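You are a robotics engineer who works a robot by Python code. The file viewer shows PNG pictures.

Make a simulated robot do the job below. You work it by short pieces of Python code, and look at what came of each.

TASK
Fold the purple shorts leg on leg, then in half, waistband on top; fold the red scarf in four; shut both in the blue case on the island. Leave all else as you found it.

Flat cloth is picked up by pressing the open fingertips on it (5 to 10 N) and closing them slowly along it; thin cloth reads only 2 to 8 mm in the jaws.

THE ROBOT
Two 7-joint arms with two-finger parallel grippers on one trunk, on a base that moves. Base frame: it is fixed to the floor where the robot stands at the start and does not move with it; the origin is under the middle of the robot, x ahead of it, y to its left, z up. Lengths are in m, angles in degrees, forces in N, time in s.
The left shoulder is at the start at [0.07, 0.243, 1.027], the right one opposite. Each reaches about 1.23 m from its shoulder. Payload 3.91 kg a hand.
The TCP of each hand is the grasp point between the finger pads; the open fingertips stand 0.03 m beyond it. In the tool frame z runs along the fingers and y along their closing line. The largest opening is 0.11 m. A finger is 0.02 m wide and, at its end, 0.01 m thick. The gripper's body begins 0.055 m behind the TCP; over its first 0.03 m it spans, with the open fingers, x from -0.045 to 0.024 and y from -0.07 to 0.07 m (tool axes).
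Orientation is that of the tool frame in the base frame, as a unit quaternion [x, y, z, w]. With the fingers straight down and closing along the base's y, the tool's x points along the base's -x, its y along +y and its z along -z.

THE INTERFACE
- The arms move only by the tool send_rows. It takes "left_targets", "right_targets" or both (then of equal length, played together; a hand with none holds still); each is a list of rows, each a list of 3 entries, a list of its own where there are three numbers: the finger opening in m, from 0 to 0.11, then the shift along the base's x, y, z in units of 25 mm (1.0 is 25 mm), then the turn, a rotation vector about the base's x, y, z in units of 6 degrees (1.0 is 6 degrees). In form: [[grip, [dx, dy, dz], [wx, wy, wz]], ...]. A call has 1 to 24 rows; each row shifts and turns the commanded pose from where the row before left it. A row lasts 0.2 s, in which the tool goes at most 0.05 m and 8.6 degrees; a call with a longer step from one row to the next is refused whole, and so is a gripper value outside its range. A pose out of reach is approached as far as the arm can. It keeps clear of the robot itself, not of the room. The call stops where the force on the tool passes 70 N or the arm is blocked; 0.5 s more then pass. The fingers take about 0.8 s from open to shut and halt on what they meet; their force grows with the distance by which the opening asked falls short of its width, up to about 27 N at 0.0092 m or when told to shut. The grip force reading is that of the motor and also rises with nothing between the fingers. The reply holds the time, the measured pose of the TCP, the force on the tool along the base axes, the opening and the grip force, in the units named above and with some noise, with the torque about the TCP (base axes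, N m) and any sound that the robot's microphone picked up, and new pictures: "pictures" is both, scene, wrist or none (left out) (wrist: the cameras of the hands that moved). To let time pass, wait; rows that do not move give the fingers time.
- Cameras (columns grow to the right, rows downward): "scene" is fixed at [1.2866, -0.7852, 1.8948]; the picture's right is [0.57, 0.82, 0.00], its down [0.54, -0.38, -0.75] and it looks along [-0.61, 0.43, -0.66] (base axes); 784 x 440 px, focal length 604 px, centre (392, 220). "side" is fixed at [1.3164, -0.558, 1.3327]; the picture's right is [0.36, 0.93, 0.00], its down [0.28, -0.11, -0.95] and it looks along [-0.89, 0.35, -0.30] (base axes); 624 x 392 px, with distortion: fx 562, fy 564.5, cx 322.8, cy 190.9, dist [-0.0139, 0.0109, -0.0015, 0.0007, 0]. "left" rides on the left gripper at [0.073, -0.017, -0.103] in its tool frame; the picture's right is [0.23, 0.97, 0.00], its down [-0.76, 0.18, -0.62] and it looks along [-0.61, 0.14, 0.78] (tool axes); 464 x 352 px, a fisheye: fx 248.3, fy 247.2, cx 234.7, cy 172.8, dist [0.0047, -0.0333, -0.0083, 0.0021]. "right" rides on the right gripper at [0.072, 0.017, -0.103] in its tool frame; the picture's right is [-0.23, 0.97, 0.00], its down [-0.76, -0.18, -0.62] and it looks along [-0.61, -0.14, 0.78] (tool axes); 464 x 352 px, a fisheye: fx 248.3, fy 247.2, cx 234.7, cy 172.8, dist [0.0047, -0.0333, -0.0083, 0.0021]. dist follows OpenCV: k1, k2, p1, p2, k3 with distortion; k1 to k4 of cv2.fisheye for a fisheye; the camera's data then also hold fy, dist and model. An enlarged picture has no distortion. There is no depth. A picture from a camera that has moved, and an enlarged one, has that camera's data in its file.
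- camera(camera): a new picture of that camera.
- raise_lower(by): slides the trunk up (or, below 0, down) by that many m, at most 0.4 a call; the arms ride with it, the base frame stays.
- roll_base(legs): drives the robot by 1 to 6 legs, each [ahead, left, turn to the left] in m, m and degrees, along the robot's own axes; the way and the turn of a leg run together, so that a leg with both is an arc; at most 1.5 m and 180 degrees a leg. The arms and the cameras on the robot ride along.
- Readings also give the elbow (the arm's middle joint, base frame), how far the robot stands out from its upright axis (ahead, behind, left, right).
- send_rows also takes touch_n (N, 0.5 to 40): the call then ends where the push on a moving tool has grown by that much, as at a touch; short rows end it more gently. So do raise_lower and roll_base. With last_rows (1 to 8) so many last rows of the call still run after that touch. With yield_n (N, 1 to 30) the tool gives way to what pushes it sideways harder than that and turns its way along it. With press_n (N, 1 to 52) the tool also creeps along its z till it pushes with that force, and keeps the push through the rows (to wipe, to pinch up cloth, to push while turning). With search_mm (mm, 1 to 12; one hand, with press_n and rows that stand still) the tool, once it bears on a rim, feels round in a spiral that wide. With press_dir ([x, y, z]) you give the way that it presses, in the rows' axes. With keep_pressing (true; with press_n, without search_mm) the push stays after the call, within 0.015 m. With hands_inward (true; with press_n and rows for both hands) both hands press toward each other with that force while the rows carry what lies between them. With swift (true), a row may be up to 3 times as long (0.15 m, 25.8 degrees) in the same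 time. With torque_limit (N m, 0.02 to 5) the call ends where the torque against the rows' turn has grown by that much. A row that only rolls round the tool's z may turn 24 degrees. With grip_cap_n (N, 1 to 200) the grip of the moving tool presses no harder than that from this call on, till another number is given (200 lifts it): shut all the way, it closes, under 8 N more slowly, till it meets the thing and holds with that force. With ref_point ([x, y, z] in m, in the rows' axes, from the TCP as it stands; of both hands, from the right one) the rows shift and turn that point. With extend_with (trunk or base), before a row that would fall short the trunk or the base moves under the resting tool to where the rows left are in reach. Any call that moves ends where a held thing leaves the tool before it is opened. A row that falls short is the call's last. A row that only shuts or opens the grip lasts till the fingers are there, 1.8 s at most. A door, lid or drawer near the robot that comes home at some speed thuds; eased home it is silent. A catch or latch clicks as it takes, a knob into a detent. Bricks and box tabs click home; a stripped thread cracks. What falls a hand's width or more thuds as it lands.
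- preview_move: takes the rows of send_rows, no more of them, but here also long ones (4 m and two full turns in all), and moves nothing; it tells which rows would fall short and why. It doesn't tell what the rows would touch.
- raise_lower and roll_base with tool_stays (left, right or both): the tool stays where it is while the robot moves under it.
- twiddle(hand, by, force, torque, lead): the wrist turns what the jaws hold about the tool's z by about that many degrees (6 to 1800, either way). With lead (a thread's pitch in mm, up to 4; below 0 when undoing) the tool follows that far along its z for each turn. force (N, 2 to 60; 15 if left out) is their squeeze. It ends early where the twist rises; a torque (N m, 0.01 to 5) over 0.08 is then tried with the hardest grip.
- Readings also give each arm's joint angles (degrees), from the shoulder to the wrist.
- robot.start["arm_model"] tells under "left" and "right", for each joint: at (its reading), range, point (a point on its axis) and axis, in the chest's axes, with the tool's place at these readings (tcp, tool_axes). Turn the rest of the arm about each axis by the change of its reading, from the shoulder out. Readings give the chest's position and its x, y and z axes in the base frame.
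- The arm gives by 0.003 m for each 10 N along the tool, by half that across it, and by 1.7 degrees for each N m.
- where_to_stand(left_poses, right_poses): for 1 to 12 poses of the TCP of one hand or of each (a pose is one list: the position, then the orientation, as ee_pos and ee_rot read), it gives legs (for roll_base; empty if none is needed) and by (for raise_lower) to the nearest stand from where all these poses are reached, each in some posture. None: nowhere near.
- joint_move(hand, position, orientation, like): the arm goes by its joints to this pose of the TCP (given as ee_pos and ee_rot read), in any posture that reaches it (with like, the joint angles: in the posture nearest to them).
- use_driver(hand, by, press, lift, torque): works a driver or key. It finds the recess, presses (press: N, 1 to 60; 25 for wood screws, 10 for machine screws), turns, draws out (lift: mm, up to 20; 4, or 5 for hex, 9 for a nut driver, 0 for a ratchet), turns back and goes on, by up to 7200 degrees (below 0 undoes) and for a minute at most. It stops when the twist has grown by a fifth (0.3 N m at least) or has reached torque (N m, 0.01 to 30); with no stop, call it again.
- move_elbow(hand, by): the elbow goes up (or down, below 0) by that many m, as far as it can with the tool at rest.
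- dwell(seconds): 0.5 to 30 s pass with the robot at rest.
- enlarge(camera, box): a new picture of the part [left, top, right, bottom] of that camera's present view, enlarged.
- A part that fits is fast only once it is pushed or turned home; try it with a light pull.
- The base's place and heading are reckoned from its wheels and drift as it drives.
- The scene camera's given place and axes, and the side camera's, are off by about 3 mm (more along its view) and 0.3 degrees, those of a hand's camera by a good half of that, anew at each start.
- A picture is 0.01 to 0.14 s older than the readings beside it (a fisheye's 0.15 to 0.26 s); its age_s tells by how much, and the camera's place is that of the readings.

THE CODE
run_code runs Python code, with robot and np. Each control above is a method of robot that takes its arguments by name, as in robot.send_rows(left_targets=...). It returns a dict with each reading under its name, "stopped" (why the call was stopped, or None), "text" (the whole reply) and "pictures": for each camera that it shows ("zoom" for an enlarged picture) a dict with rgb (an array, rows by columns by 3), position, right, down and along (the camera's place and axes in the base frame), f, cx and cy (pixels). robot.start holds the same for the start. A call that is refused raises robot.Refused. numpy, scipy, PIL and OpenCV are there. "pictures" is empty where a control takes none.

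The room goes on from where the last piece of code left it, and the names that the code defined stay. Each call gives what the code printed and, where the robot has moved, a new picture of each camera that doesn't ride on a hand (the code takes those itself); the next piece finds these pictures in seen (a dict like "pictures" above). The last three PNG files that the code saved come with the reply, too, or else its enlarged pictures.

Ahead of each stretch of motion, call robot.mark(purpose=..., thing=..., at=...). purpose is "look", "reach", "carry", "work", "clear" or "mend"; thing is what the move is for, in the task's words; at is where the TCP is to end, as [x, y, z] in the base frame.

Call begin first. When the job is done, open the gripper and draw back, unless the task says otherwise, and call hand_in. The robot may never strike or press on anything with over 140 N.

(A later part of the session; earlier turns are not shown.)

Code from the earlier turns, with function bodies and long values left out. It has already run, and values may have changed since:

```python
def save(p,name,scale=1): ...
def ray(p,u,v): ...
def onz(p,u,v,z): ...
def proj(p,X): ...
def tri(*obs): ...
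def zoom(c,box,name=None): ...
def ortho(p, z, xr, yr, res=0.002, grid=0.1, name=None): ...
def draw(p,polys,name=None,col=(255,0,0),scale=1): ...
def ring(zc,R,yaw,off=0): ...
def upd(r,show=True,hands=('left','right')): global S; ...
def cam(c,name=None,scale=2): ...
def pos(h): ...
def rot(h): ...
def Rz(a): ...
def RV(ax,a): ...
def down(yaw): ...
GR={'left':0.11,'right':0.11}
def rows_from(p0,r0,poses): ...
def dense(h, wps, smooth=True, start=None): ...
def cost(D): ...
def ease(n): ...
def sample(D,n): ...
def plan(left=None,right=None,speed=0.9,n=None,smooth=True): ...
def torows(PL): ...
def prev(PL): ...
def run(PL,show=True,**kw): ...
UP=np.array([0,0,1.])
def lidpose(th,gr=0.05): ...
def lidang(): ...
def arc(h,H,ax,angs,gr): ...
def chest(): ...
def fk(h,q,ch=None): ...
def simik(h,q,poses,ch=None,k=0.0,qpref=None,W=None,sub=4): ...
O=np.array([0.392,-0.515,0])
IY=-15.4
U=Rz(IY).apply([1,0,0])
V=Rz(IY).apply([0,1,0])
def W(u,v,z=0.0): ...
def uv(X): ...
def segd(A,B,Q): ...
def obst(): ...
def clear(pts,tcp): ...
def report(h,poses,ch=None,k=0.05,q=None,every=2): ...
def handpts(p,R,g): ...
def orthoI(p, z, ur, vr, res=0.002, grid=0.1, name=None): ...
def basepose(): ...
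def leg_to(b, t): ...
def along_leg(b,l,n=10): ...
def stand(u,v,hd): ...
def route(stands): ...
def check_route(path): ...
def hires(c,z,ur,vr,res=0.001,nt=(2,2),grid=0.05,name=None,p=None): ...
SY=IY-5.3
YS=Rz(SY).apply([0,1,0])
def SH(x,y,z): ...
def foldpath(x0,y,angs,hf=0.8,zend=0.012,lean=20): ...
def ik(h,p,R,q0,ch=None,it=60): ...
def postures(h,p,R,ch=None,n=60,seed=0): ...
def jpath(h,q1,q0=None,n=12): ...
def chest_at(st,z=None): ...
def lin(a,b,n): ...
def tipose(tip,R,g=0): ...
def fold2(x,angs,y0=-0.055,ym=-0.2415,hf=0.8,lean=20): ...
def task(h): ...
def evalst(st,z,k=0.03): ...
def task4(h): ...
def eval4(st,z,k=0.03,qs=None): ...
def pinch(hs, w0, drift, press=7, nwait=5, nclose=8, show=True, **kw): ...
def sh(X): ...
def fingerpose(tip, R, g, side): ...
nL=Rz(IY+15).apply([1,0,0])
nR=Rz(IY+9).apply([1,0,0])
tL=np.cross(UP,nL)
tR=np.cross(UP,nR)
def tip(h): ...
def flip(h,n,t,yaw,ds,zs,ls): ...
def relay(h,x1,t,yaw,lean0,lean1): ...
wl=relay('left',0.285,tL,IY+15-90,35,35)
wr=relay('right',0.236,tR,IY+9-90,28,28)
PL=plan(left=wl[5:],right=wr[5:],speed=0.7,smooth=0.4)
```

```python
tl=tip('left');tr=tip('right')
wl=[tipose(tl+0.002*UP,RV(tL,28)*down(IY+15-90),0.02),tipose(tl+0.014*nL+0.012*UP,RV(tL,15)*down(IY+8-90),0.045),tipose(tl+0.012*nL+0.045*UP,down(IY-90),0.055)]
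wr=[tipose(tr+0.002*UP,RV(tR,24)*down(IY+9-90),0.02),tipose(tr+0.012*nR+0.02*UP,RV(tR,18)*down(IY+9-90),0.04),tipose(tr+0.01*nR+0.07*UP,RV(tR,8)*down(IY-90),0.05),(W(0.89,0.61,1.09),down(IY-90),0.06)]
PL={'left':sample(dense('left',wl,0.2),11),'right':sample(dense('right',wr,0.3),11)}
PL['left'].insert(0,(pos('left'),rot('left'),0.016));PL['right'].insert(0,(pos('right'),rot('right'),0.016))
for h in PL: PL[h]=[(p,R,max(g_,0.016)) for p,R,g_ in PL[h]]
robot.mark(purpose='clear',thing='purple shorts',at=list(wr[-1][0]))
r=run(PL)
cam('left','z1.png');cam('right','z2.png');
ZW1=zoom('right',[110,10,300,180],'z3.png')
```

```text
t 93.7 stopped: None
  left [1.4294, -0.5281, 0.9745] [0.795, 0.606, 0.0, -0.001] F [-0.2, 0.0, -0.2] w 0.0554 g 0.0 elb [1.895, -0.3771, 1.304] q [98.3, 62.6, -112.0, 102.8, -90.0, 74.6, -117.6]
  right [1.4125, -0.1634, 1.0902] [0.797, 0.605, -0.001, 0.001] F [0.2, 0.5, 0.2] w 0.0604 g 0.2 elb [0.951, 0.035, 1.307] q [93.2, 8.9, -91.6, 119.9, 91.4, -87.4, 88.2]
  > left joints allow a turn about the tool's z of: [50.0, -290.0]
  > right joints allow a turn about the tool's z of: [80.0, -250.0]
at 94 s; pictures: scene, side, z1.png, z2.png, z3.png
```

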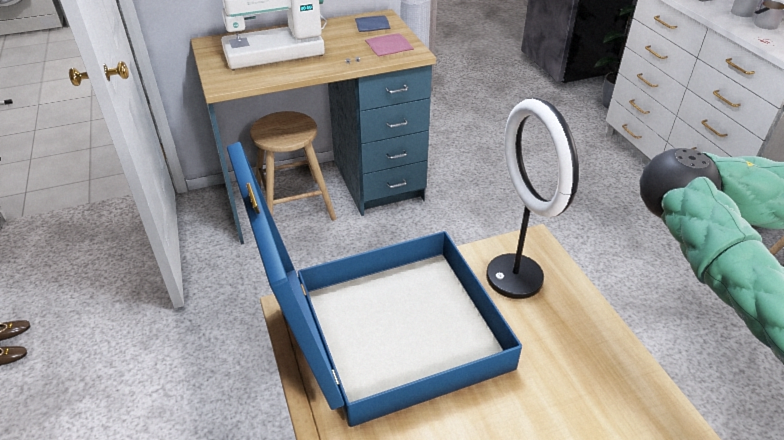

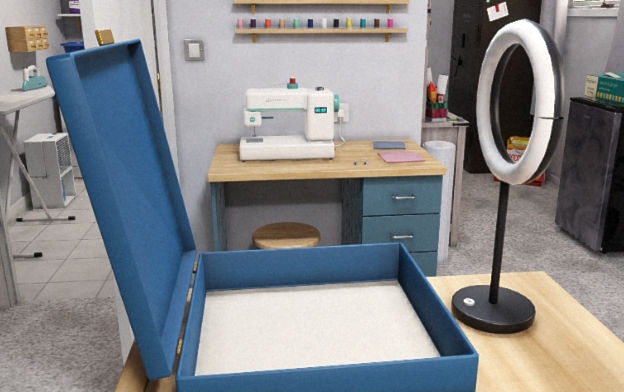

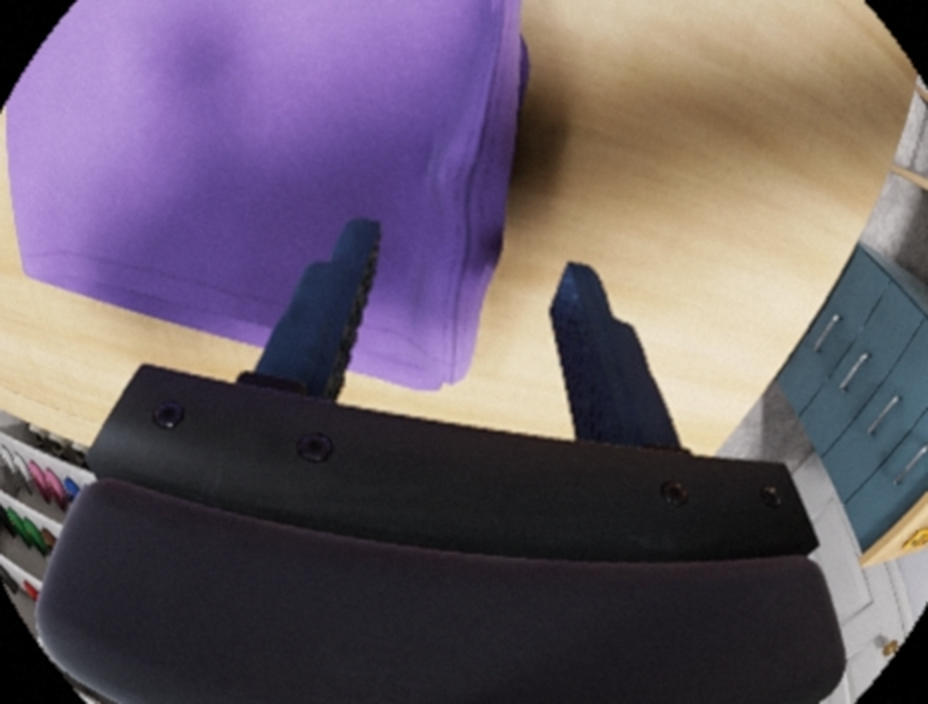

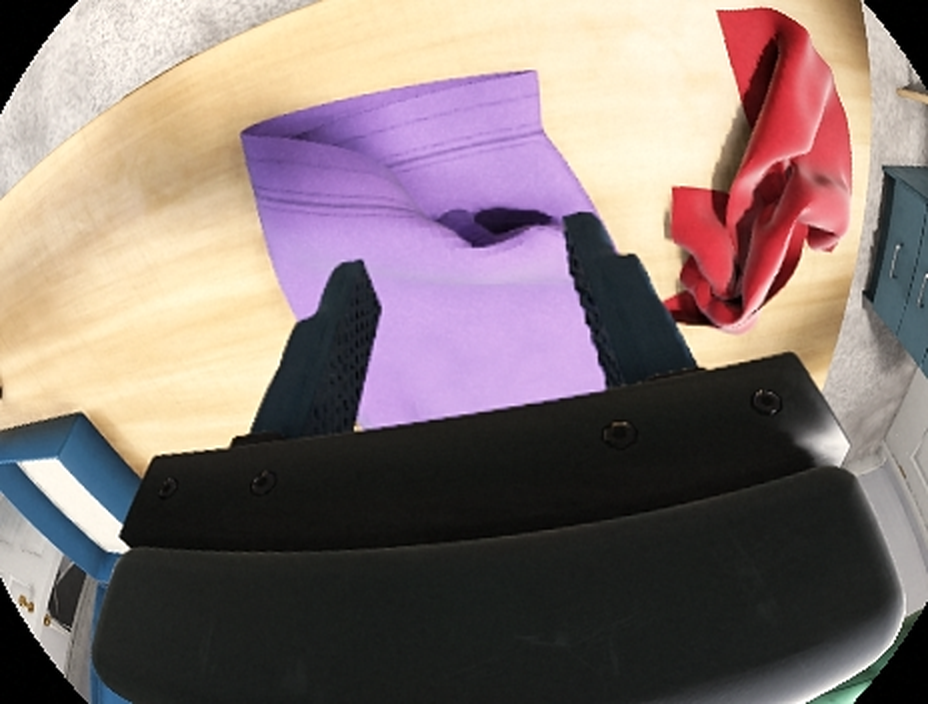

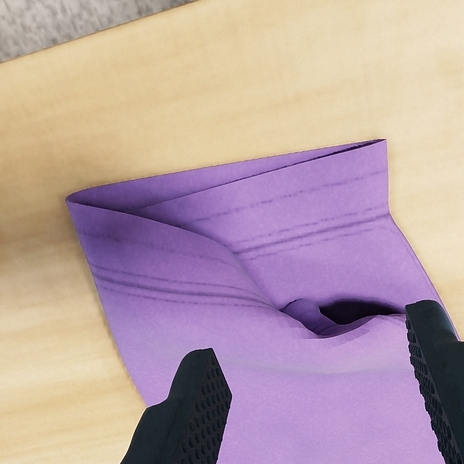

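```python
hires('right',0.91,(0.68,1.02),(0.42,0.70),0.0004,(2,2),grid=0.02,name='o1.png')
ZW2=zoom('right',[200,70,290,150],'z2.png')
hires('left',0.888,(0.68,1.08),(0.1,0.36),0.0005,(2,1),grid=0.02,name='o2.png');
```

```text
at 94 s; pictures: o1.png, z2.png, o2.png
```

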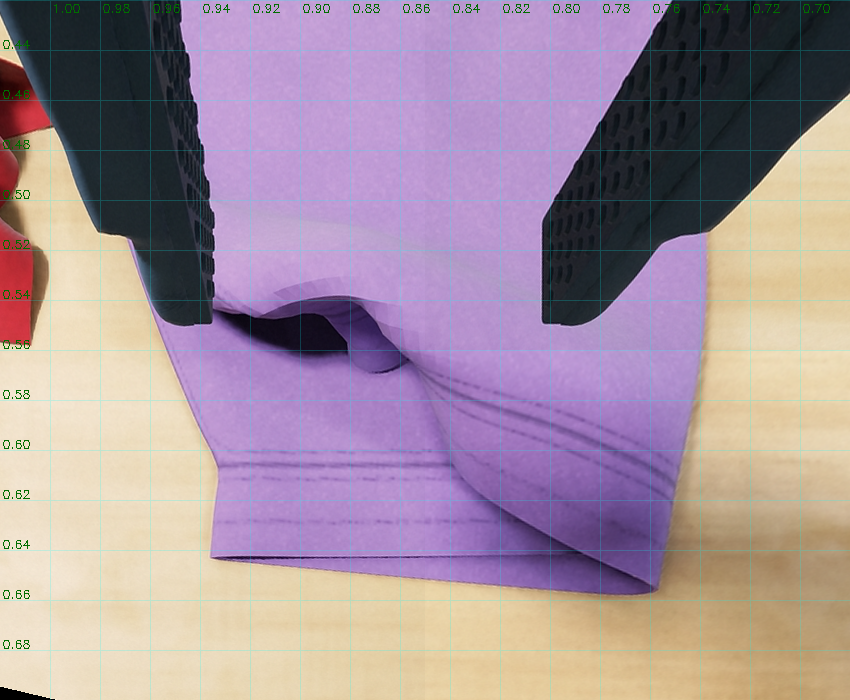

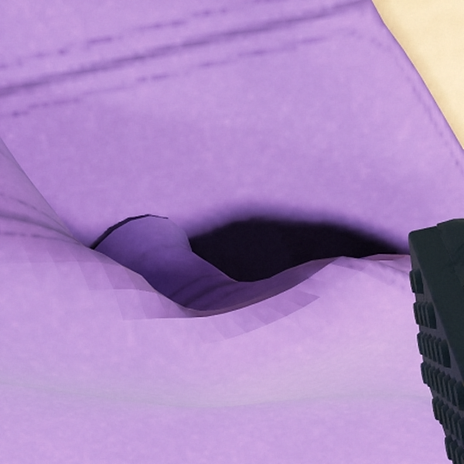

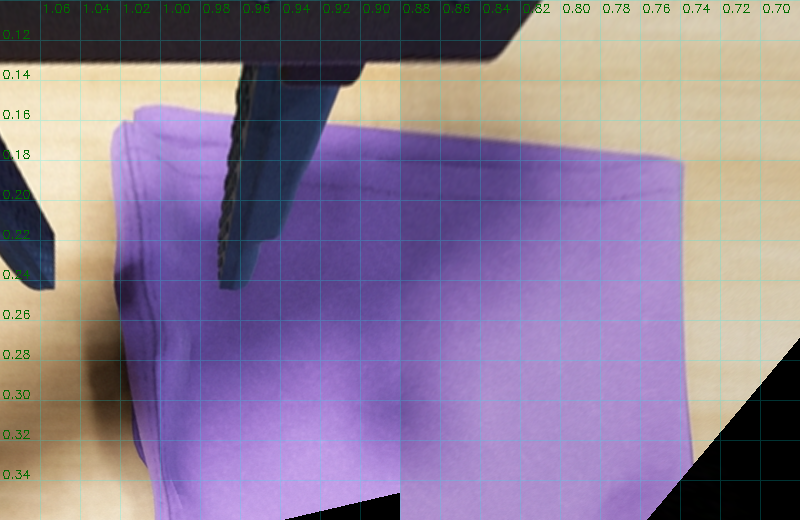

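```python
dd=0.6*U+0.8*V;hd=np.degrees(np.arctan2(-dd[1],-dd[0]));td=np.cross(UP,dd)
Ri=RV(td,28)*down(hd);print(uv(O+Ri.apply([0,0,1])))
lobe=W(0.873,0.558,0.897)
pr=tipose(lobe-0.07*Ri.apply([0,0,1]),Ri,0.035)
PL=plan(right=[pr],speed=0.8);prev(PL)
robot.mark(purpose='mend',thing='purple shorts',at=list(pr[0]))
r=run(PL)
R6=cam('right','z1.png');ZW3=zoom('right',[150,40,330,200],'z2.png')
```

```text
[-0.2817 -0.3756 -0.8829]
n 9 every row is in reach
t 95.8 stopped: None
  right [1.419, -0.1803, 0.9847] [0.917, 0.316, -0.23, 0.075] F [0.4, 0.5, 0.3] w 0.0364 g 0.0 elb [1.017, -0.019, 1.283] q [91.6, -0.2, -105.3, 120.5, 63.7, -96.6, 136.4]
  > right joints allow a turn about the tool's z of: [50.0, -320.0]
at 96 s; pictures: scene, side, z1.png, z2.png
```

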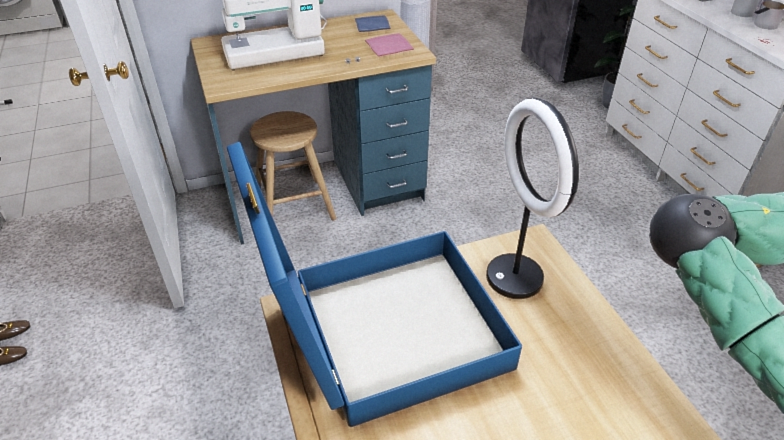

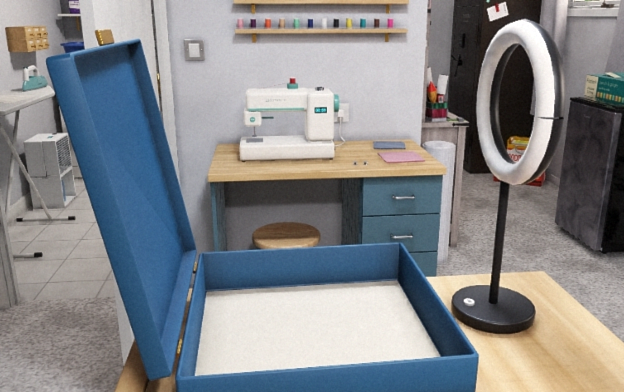

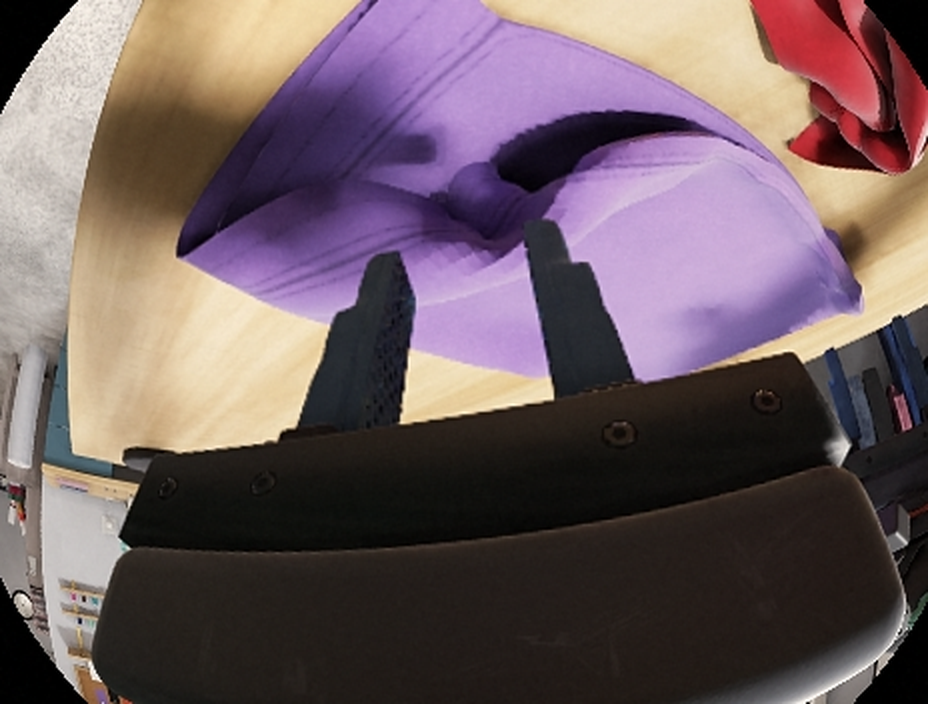

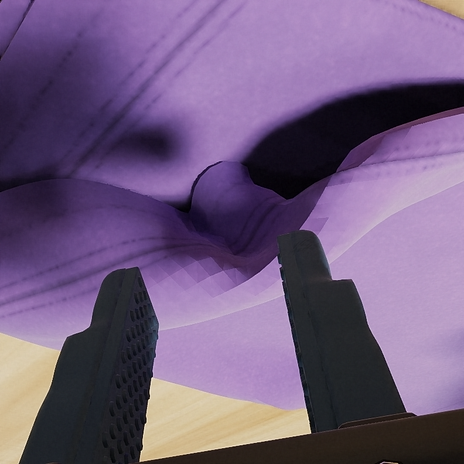

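```python
for nm,a,b in[('tip',(168,217),(223,162)),('side',(190,245),(248,178)),('nook',(92,248),(190,211)),('lip',(195,316),(240,283)),('lip2',(335,259),(355,148))]:
    X,e=tri((ZW2,*a),(ZW3,*b));print(nm,uv(X),e)
ZW4=zoom('right',[205,65,285,135],'z2.png')
hires('right',0.893,(0.80,0.96),(0.48,0.64),0.00025,(1,1),grid=0.02,name='o1.png');
```

```text
tip [0.8747 0.5552 0.8816] [0.0003, 0.0003]
side [0.8799 0.549  0.8902] [0.001, 0.001]
nook [0.8535 0.5554 0.891 ] [0.0001, 0.0001]
lip [0.8802 0.5577 0.9425] [0.0024, 0.0024]
lip2 [0.9185 0.5404 0.9021] [0.0027, 0.0027]
at 96 s; pictures: z2.png, o1.png
```

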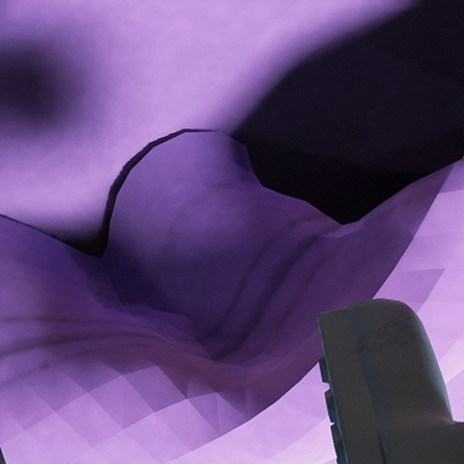

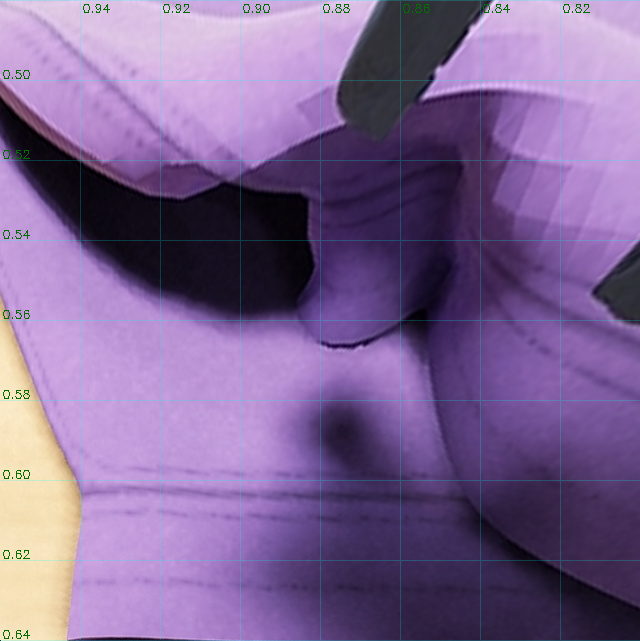

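```python
hd=IY-108;fw=Rz(hd).apply([1,0,0]);lt=np.cross(UP,fw)
Ri=RV(-lt,17)*down(hd);print(uv(O+Ri.apply([0,0,1])),uv(O+lt))
c=W(0.870,0.547,0.8925)
wp=[tipose(c-0.028*Ri.apply([0,0,1])-0.006*fw,Ri,0.035),tipose(c,Ri,0.035)]
PL=plan(right=wp,speed=0.45,smooth=0.3)
p_=wp[-1][0]
for k_,g_ in enumerate([0.026,0.016,0.007,0.0,0.0]): PL['right'].append((p_-lt*min((0.035-g_)/2,0.015)*0.7,Ri,g_))
robot.mark(purpose='mend',thing='purple shorts',at=list(p_))
r=run(PL)
zoom('right',[150,50,330,210],'z2.png');
```

```text
[-0.0903 -0.2781 -0.9563] [ 0.9511 -0.309   0.    ]
t 99.1 stopped: None
  right [1.3718, -0.2053, 0.9216] [0.872, 0.467, -0.129, 0.07] F [0.5, -0.4, 1.1] w 0.0027 g 24.0 elb [0.958, 0.028, 1.25] q [88.4, 7.7, -108.3, 117.1, 62.8, -79.7, 110.4]
  > right joints allow a turn about the tool's z of: [90.0, -290.0]
at 99 s; pictures: scene, side, z2.png
```

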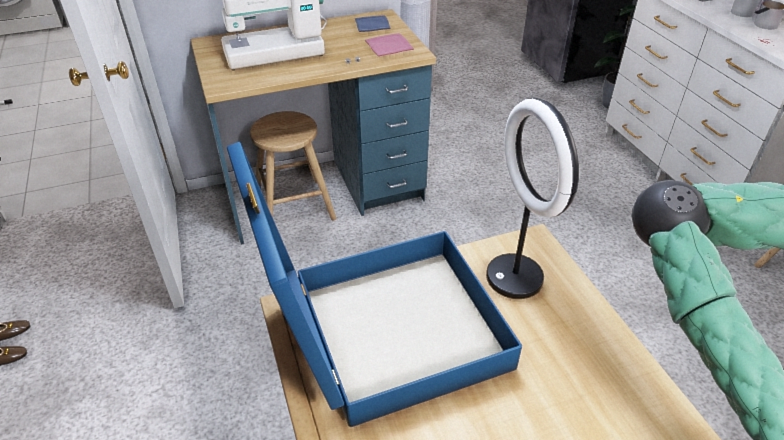

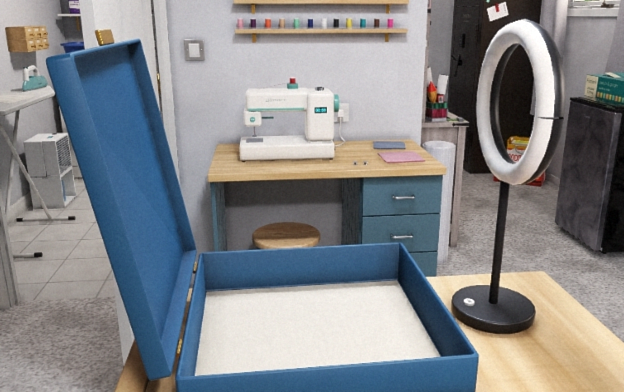

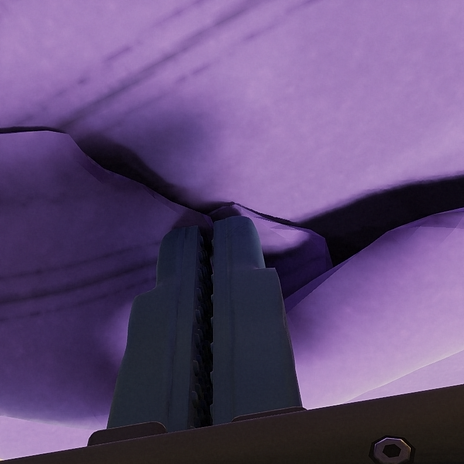

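```python
t0=tip('right');R1=RV(-U,12)*down(IY-95)
wp=[tipose(t0+0.015*UP+0.008*dd,Ri,0),tipose(W(0.893,0.598,0.917),R1,0),tipose(W(0.908,0.631,0.903),R1,0)]
robot.mark(purpose='mend',thing='purple shorts',at=list(wp[-1][0]))
r=run(plan(right=wp,speed=0.4,smooth=0.3))
cam('right','z1.png');zoom('right',[120,30,350,220],'z2.png');
```

```text
t 101.4 stopped: None
  right [1.436, -0.1421, 0.9321] [0.818, 0.566, -0.081, 0.067] F [-0.9, -0.6, 0.2] w 0.0027 g 23.7 elb [0.976, 0.012, 1.249] q [88.2, 5.1, -107.7, 123.5, 65.6, -78.2, 105.3]
  > right joints allow a turn about the tool's z of: [90.0, -290.0]
at 101 s; pictures: scene, side, z1.png, z2.png
```

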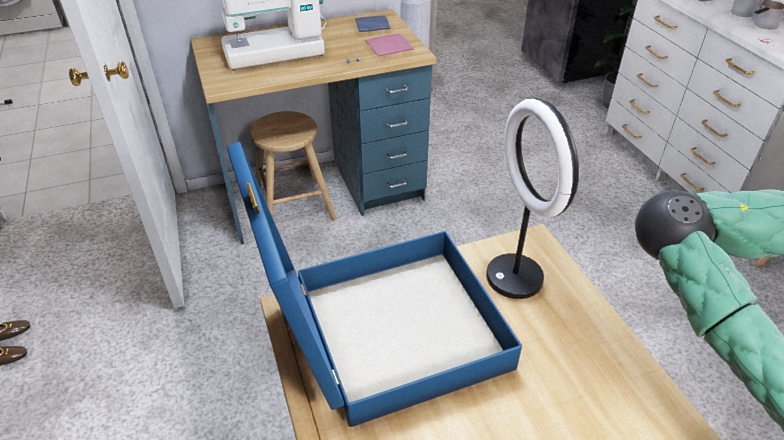

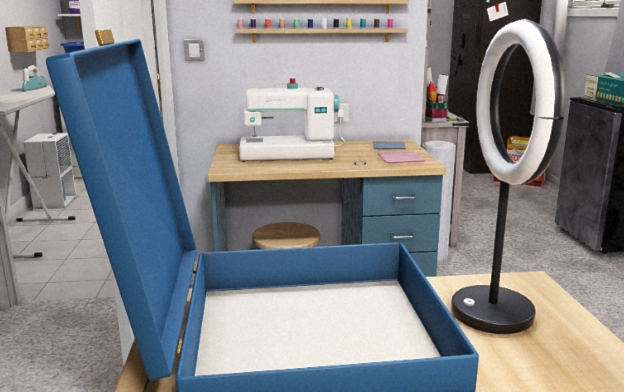

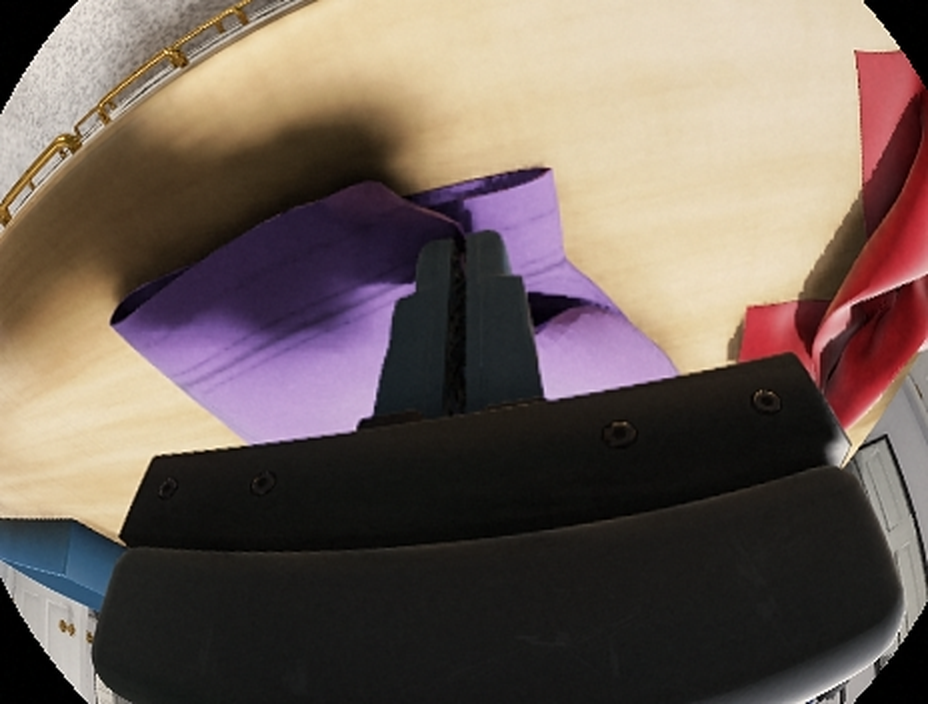

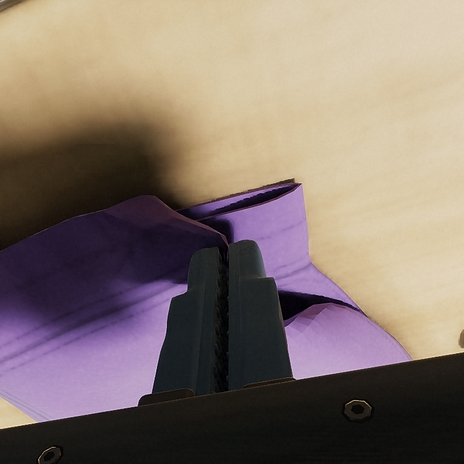

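```python
R2_=RV(V,-14)*down(IY-95)
wp=[tipose(W(0.920,0.626,0.922),R2_,0)]
robot.mark(purpose='mend',thing='purple shorts',at=list(wp[-1][0]))
r=run(plan(right=wp,speed=0.5))
zoom('right',[120,30,350,220],'z2.png');
```

```text
t 103.1 stopped: None
  right [1.4384, -0.1543, 0.9519] [0.813, 0.569, 0.079, 0.093] F [-0.7, -0.1, 0.0] w 0.0027 g 23.6 elb [0.937, 0.053, 1.212] q [83.7, 11.2, -100.9, 120.6, 78.6, -68.8, 92.4]
  > right joints allow a turn about the tool's z of: [80.0, -260.0]
at 103 s; pictures: scene, side, z2.png
```

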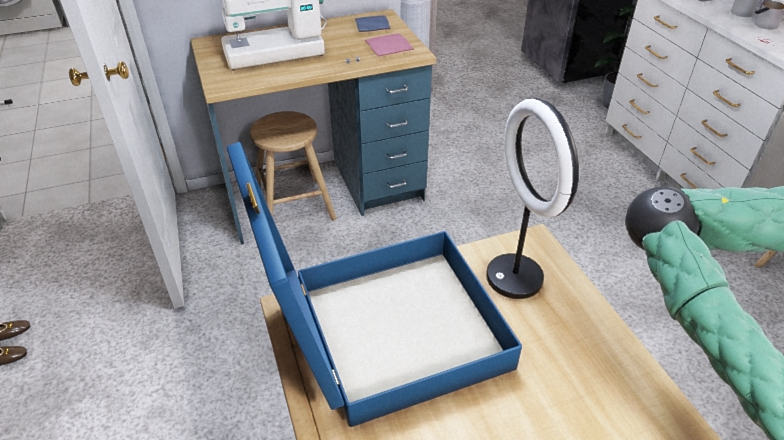

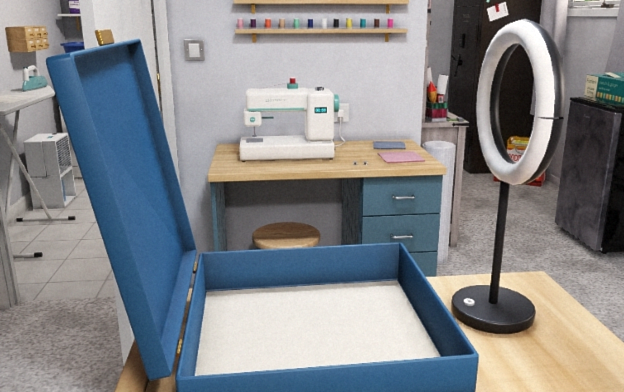

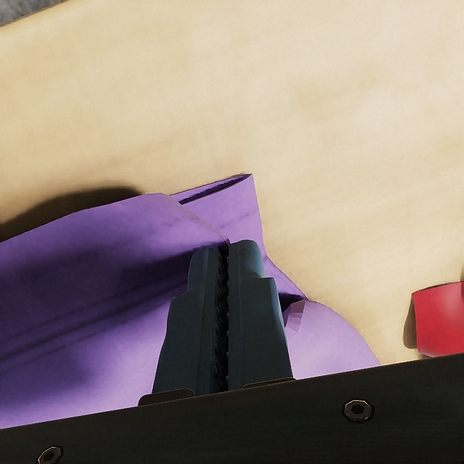

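```python
zoom('right',[180,85,290,185],'z2.png')
hires('right',0.915,(0.72,1.0),(0.52,0.70),0.0003,(2,1),grid=0.02,name='o1.png');
```

```text
at 103 s; pictures: z2.png, o1.png
```

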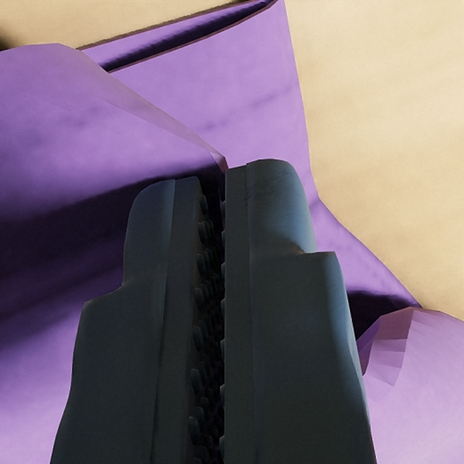

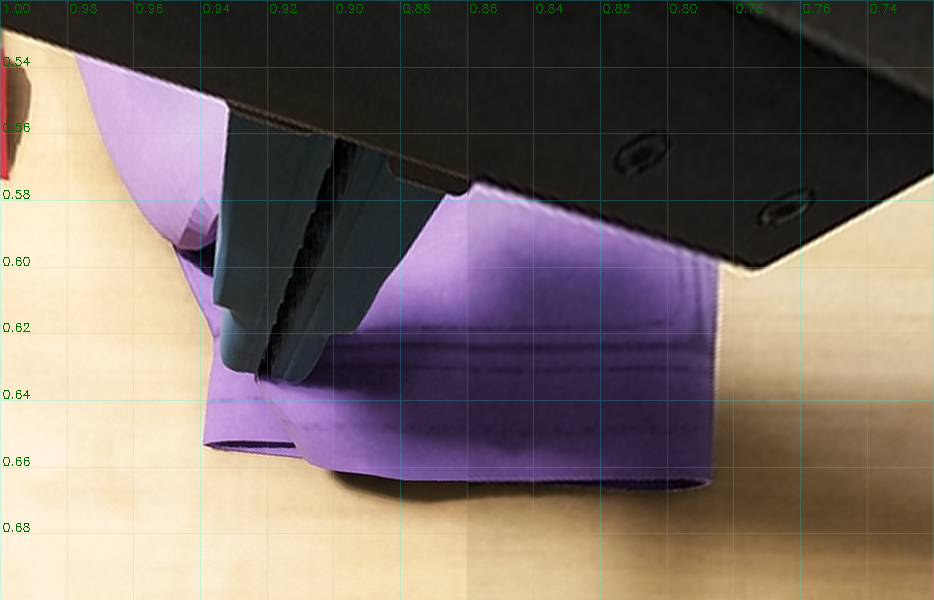

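```python
R3_=RV(V,-35)*down(IY-95)
wp=[tipose(W(0.905,0.618,0.95),RV(V,-26)*down(IY-95),0),tipose(W(0.893,0.612,0.968),R3_,0)]
PL=plan(right=wp,speed=0.6);prev(PL)
robot.mark(purpose='mend',thing='purple shorts',at=list(wp[-1][0]))
r=run(PL);print(uv(r['right_elbow']))
zoom('right',[120,30,350,220],'z2.png');cam('right','z1.png');
```

```text
n 6 every row is in reach
t 104.7 stopped: None
  right [1.3988, -0.1575, 0.9921] [0.783, 0.544, 0.192, 0.233] F [0.0, 0.0, -0.5] w 0.0026 g 24.2 elb [0.872, 0.146, 1.169] q [78.1, 23.1, -93.5, 123.3, 84.1, -55.0, 80.1]
  > right joints allow a turn about the tool's z of: [90.0, -250.0]
[0.2872 0.7647 1.169 ]
at 105 s; pictures: scene, side, z2.png, z1.png
```

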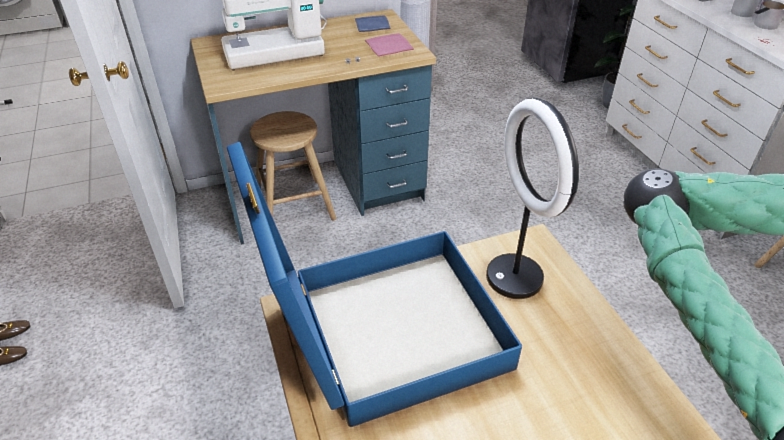

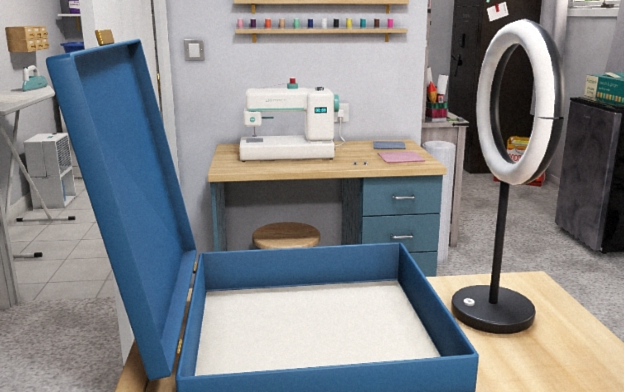

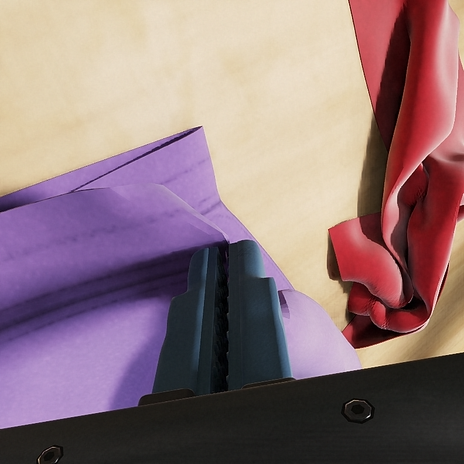

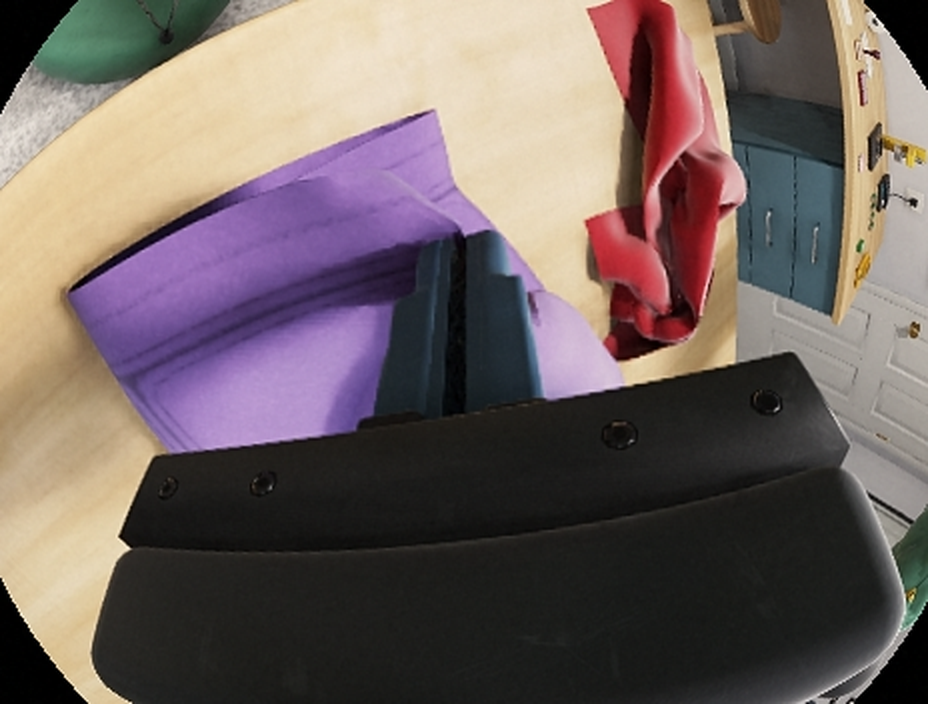

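```python
wp=[tipose(W(0.932,0.611,0.945),R3_,0),tipose(W(0.932,0.611,0.922),R3_,0),tipose(W(0.912,0.611,0.908),R3_,0),tipose(W(0.892,0.611,0.902),RV(V,-25)*down(IY-95),0)]
PL=plan(right=wp,speed=0.35,smooth=0.12)
robot.mark(purpose='mend',thing='purple shorts',at=list(wp[-1][0]))
r=run(PL);print(uv(r['right_elbow']))
zoom('right',[120,30,350,220],'z2.png');cam('right','z1.png');
```

```text
t 107.5 stopped: None
  right [1.4021, -0.1593, 0.9298] [0.802, 0.556, 0.142, 0.166] F [0.5, 0.1, 0.5] w 0.0027 g 24.0 elb [0.894, 0.116, 1.165] q [78.3, 19.1, -99.2, 120.4, 78.3, -59.7, 83.8]
  > right joints allow a turn about the tool's z of: [90.0, -250.0]
[0.3164 0.7417 1.165 ]
at 108 s; pictures: scene, side, z2.png, z1.png
```

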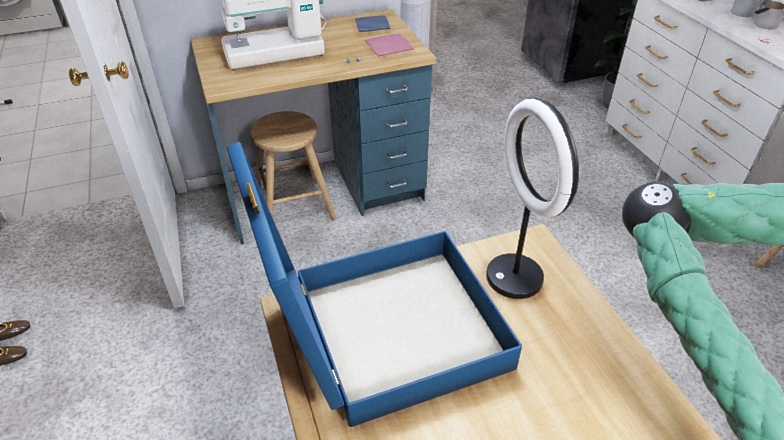

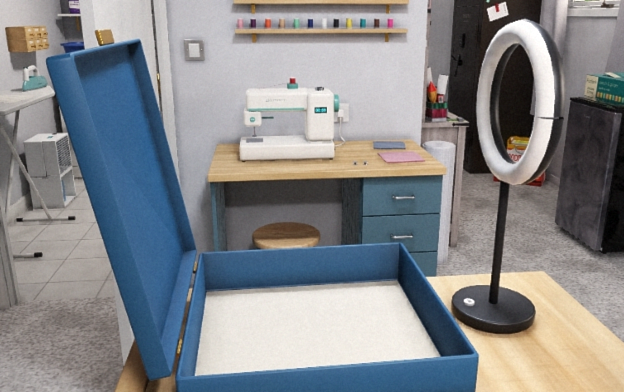

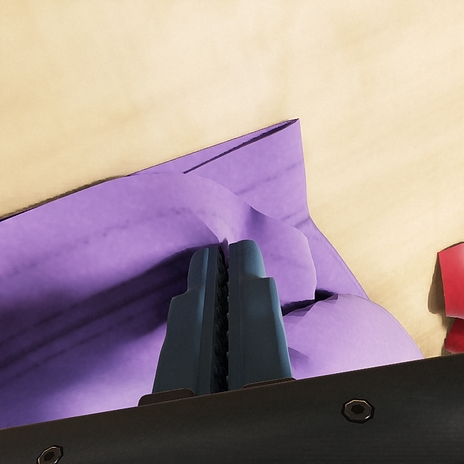

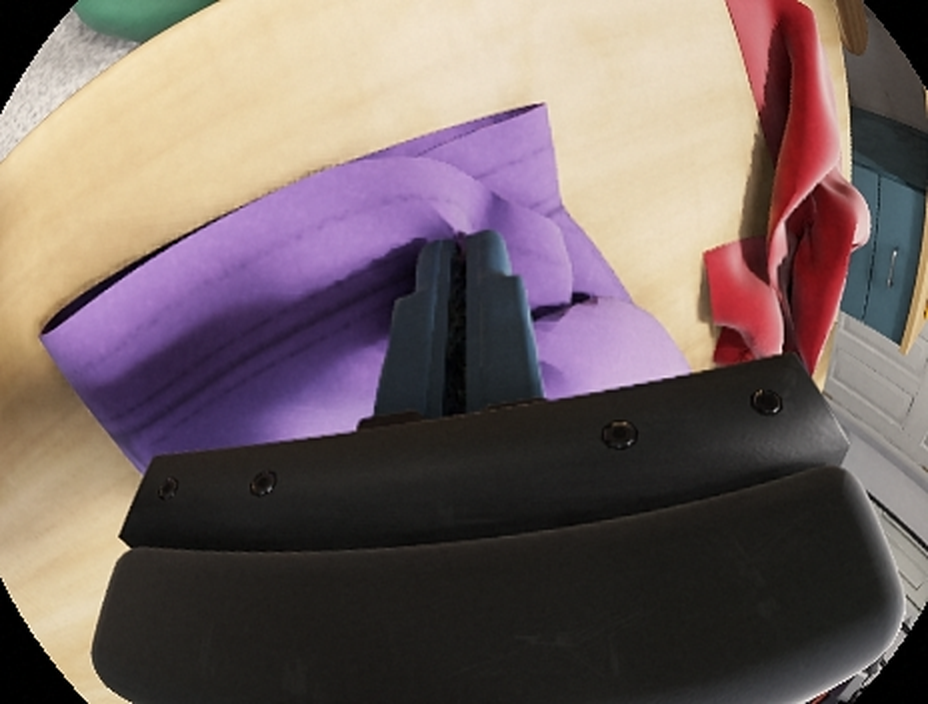

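```python
RL2=RV(YS,11)*down(SY);RR2=RV(YS,-5)*down(SY)
t0=tip('right');z0=rot('right').apply([0,0,1])
wr=[tipose(t0-0.012*z0+0.004*UP,rot('right'),0.025),tipose(t0-0.05*z0+0.01*UP,RV(V,-20)*down(IY-85),0.035),tipose(W(0.775,0.635,0.975),RR2,0.05)]
wl=[(pos('left')+0.05*UP+0.05*V,down(IY-75),0.05),tipose(W(0.925,0.615,0.985),RL2,0.05)]
GR['right']=0.02
PL=plan(left=wl,right=wr,speed=0.85,smooth=0.5)
PL['right'].insert(0,(pos('right'),rot('right'),0.02));PL['left'].insert(0,(pos('left'),rot('left'),0.055))
prev(PL);report('right',PL['right'],k=0,every=4);report('left',PL['left'],k=0,every=4);
```

```text
n 16 left hand would fall short: row 16 (row 16: joint 4 at its end (1 is at the shoulder); short by 0.009 m and 2.0 degrees; the last pose is in reach with the trunk moved by 0.05 m; with extend_with the robot looks for a place from which the rows are in reach)
0 [ 78.  20. -99. 120.  79. -59.  83.] elb [0.32 0.74 1.16] err 0.0 0.0 {'ring': np.float64(0.12), 'lid': np.float64(0.576)}
4 [ 85.  20. -98. 122.  85. -66.  64.] elb [0.31 0.73 1.23] err 0.0 0.0 {'ring': np.float64(0.11), 'lid': np.float64(0.585)}
8 [  88.   22. -100.  124.   88.  -69.   36.] elb [0.3  0.74 1.26] err 0.0 0.0 {'ring': np.float64(0.114), 'lid': np.float64(0.59)}
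12 [  91.   23. -102.  126.   87.  -72.   10.] elb [0.29 0.75 1.28] err 0.0 0.0 {'ring': np.float64(0.123), 'lid': np.float64(0.6)}
15 [  93.   24. -103.  127.   85.  -73.   -4.] elb [0.28 0.75 1.3 ] err 0.0 0.0 {'ring': np.float64(0.13), 'lid': np.float64(0.608)}
0 [  98.   62. -112.  102.  -90.   75. -118.] elb [1.41 0.52 1.3 ] err 0.0 0.0 {'ring': np.float64(0.737), 'lid': np.float64(0.602)}
4 [ 102.   66. -111.  113.  -89.   78.  -91.] elb [1.44 0.54 1.31] err 0.0 0.0 {'ring': np.float64(0.709), 'lid': np.float64(0.625)}
8 [ 101.   69. -111.  126.  -90.   75.  -55.] elb [1.46 0.56 1.3 ] err 0.0 0.0 {'ring': np.float64(0.671), 'lid': np.float64(0.654)}
12 [ 100.   69. -111.  139.  -95.   71.  -17.] elb [1.47 0.56 1.3 ] err 0.0 0.0 {'ring': np.float64(0.644), 'lid': np.float64(0.699)}
15 [  99.   65. -112.  140.  -99.   68.    3.] elb [1.44 0.54 1.3 ] err 0.042 0.4 {'ring': np.float64(0.62), 'lid': np.float64(0.692)}
at 108 s; pictures: scene, side
```

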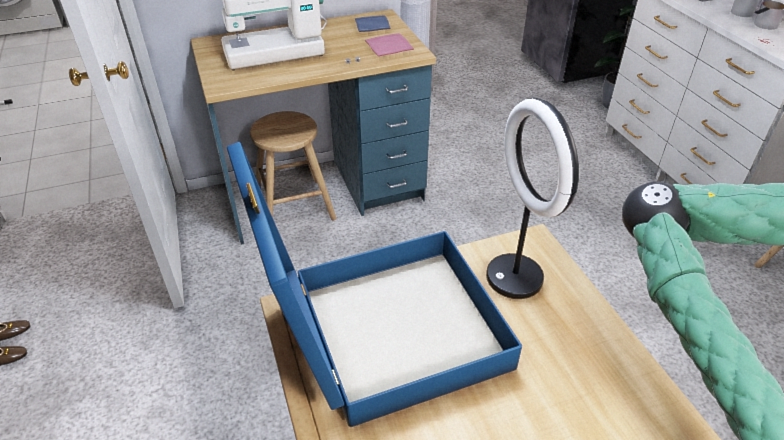

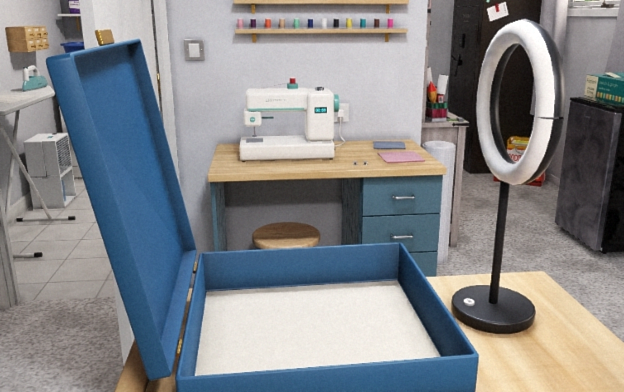

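```python
wr=[tipose(t0-0.012*z0+0.004*UP,rot('right'),0.025),tipose(t0-0.05*z0+0.01*UP,RV(V,-20)*down(IY-85),0.035),tipose(W(0.775,0.635,0.975),RR2,0.05)]
wl=[(pos('left')+0.05*UP+0.05*V,down(IY-75),0.05),tipose(W(0.95,0.47,1.0),RV(YS,5)*down(SY-25),0.05)]
PL=plan(left=wl,right=wr,speed=0.85,smooth=0.5)
PL['right'].insert(0,(pos('right'),rot('right'),0.02));PL['left'].insert(0,(pos('left'),rot('left'),0.055))
robot.mark(purpose='reach',thing='purple shorts',at=list(wr[-1][0]))
r=run(PL)
legs,path=route([stand(0.96,1.115,-99)]);legs=[[float(x) for x in l] for l in legs];print(legs)
r=upd(robot.roll_base(legs=legs,tool_stays='both'));print(uv([*r['robot x, y, heading'][:2],0]),r['robot x, y, heading'][2]-IY,uv(r['right_elbow']))
cam('right','z1.png');cam('left','z2.png')
hires('right',0.89,(0.70,1.02),(0.46,0.72),0.0004,(2,2),grid=0.02,name='o1.png');
```

```text
t 111.6 stopped: None
  left [1.4347, -0.3156, 1.0296] [0.391, 0.92, 0.0, -0.042] F [-0.2, -0.6, -0.1] w 0.0494 g 0.1 elb [1.944, -0.355, 1.313] q [102.3, 68.1, -110.6, 129.9, -91.8, 75.3, -36.7]
  right [1.306, -0.1075, 1.0039] [0.18, 0.983, -0.01, 0.043] F [0.4, 0.7, 0.3] w 0.0486 g 0.1 elb [0.862, 0.142, 1.299] q [93.5, 23.6, -103.2, 127.7, 84.9, -73.6, -3.3]
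  > left joints allow a turn about the tool's z of: [130.0, -210.0]
  > right joints allow a turn about the tool's z of: [180.0, -160.0]
[[-0.0025, 0.0648, 13.7]]
t 114.5 stopped: None
  left [1.4353, -0.316, 1.0306] [0.388, 0.921, 0.001, -0.042] F [0.3, -0.7, -0.1] w 0.0494 g 0.0 elb [1.938, -0.385, 1.334] q [99.3, 42.4, -106.8, 121.8, -89.2, 72.6, -33.1]
  right [1.3058, -0.107, 1.0041] [0.178, 0.983, -0.008, 0.045] F [0.3, 0.3, 0.1] w 0.0486 g 0.1 elb [0.861, 0.137, 1.305] q [95.8, 47.3, -107.5, 138.2, 82.4, -72.9, -2.9]
[0.9574 1.1145 0.    ] -99.0 [0.279  0.7531 1.305 ]
at 114 s; pictures: scene, side, z1.png, z2.png, o1.png
```

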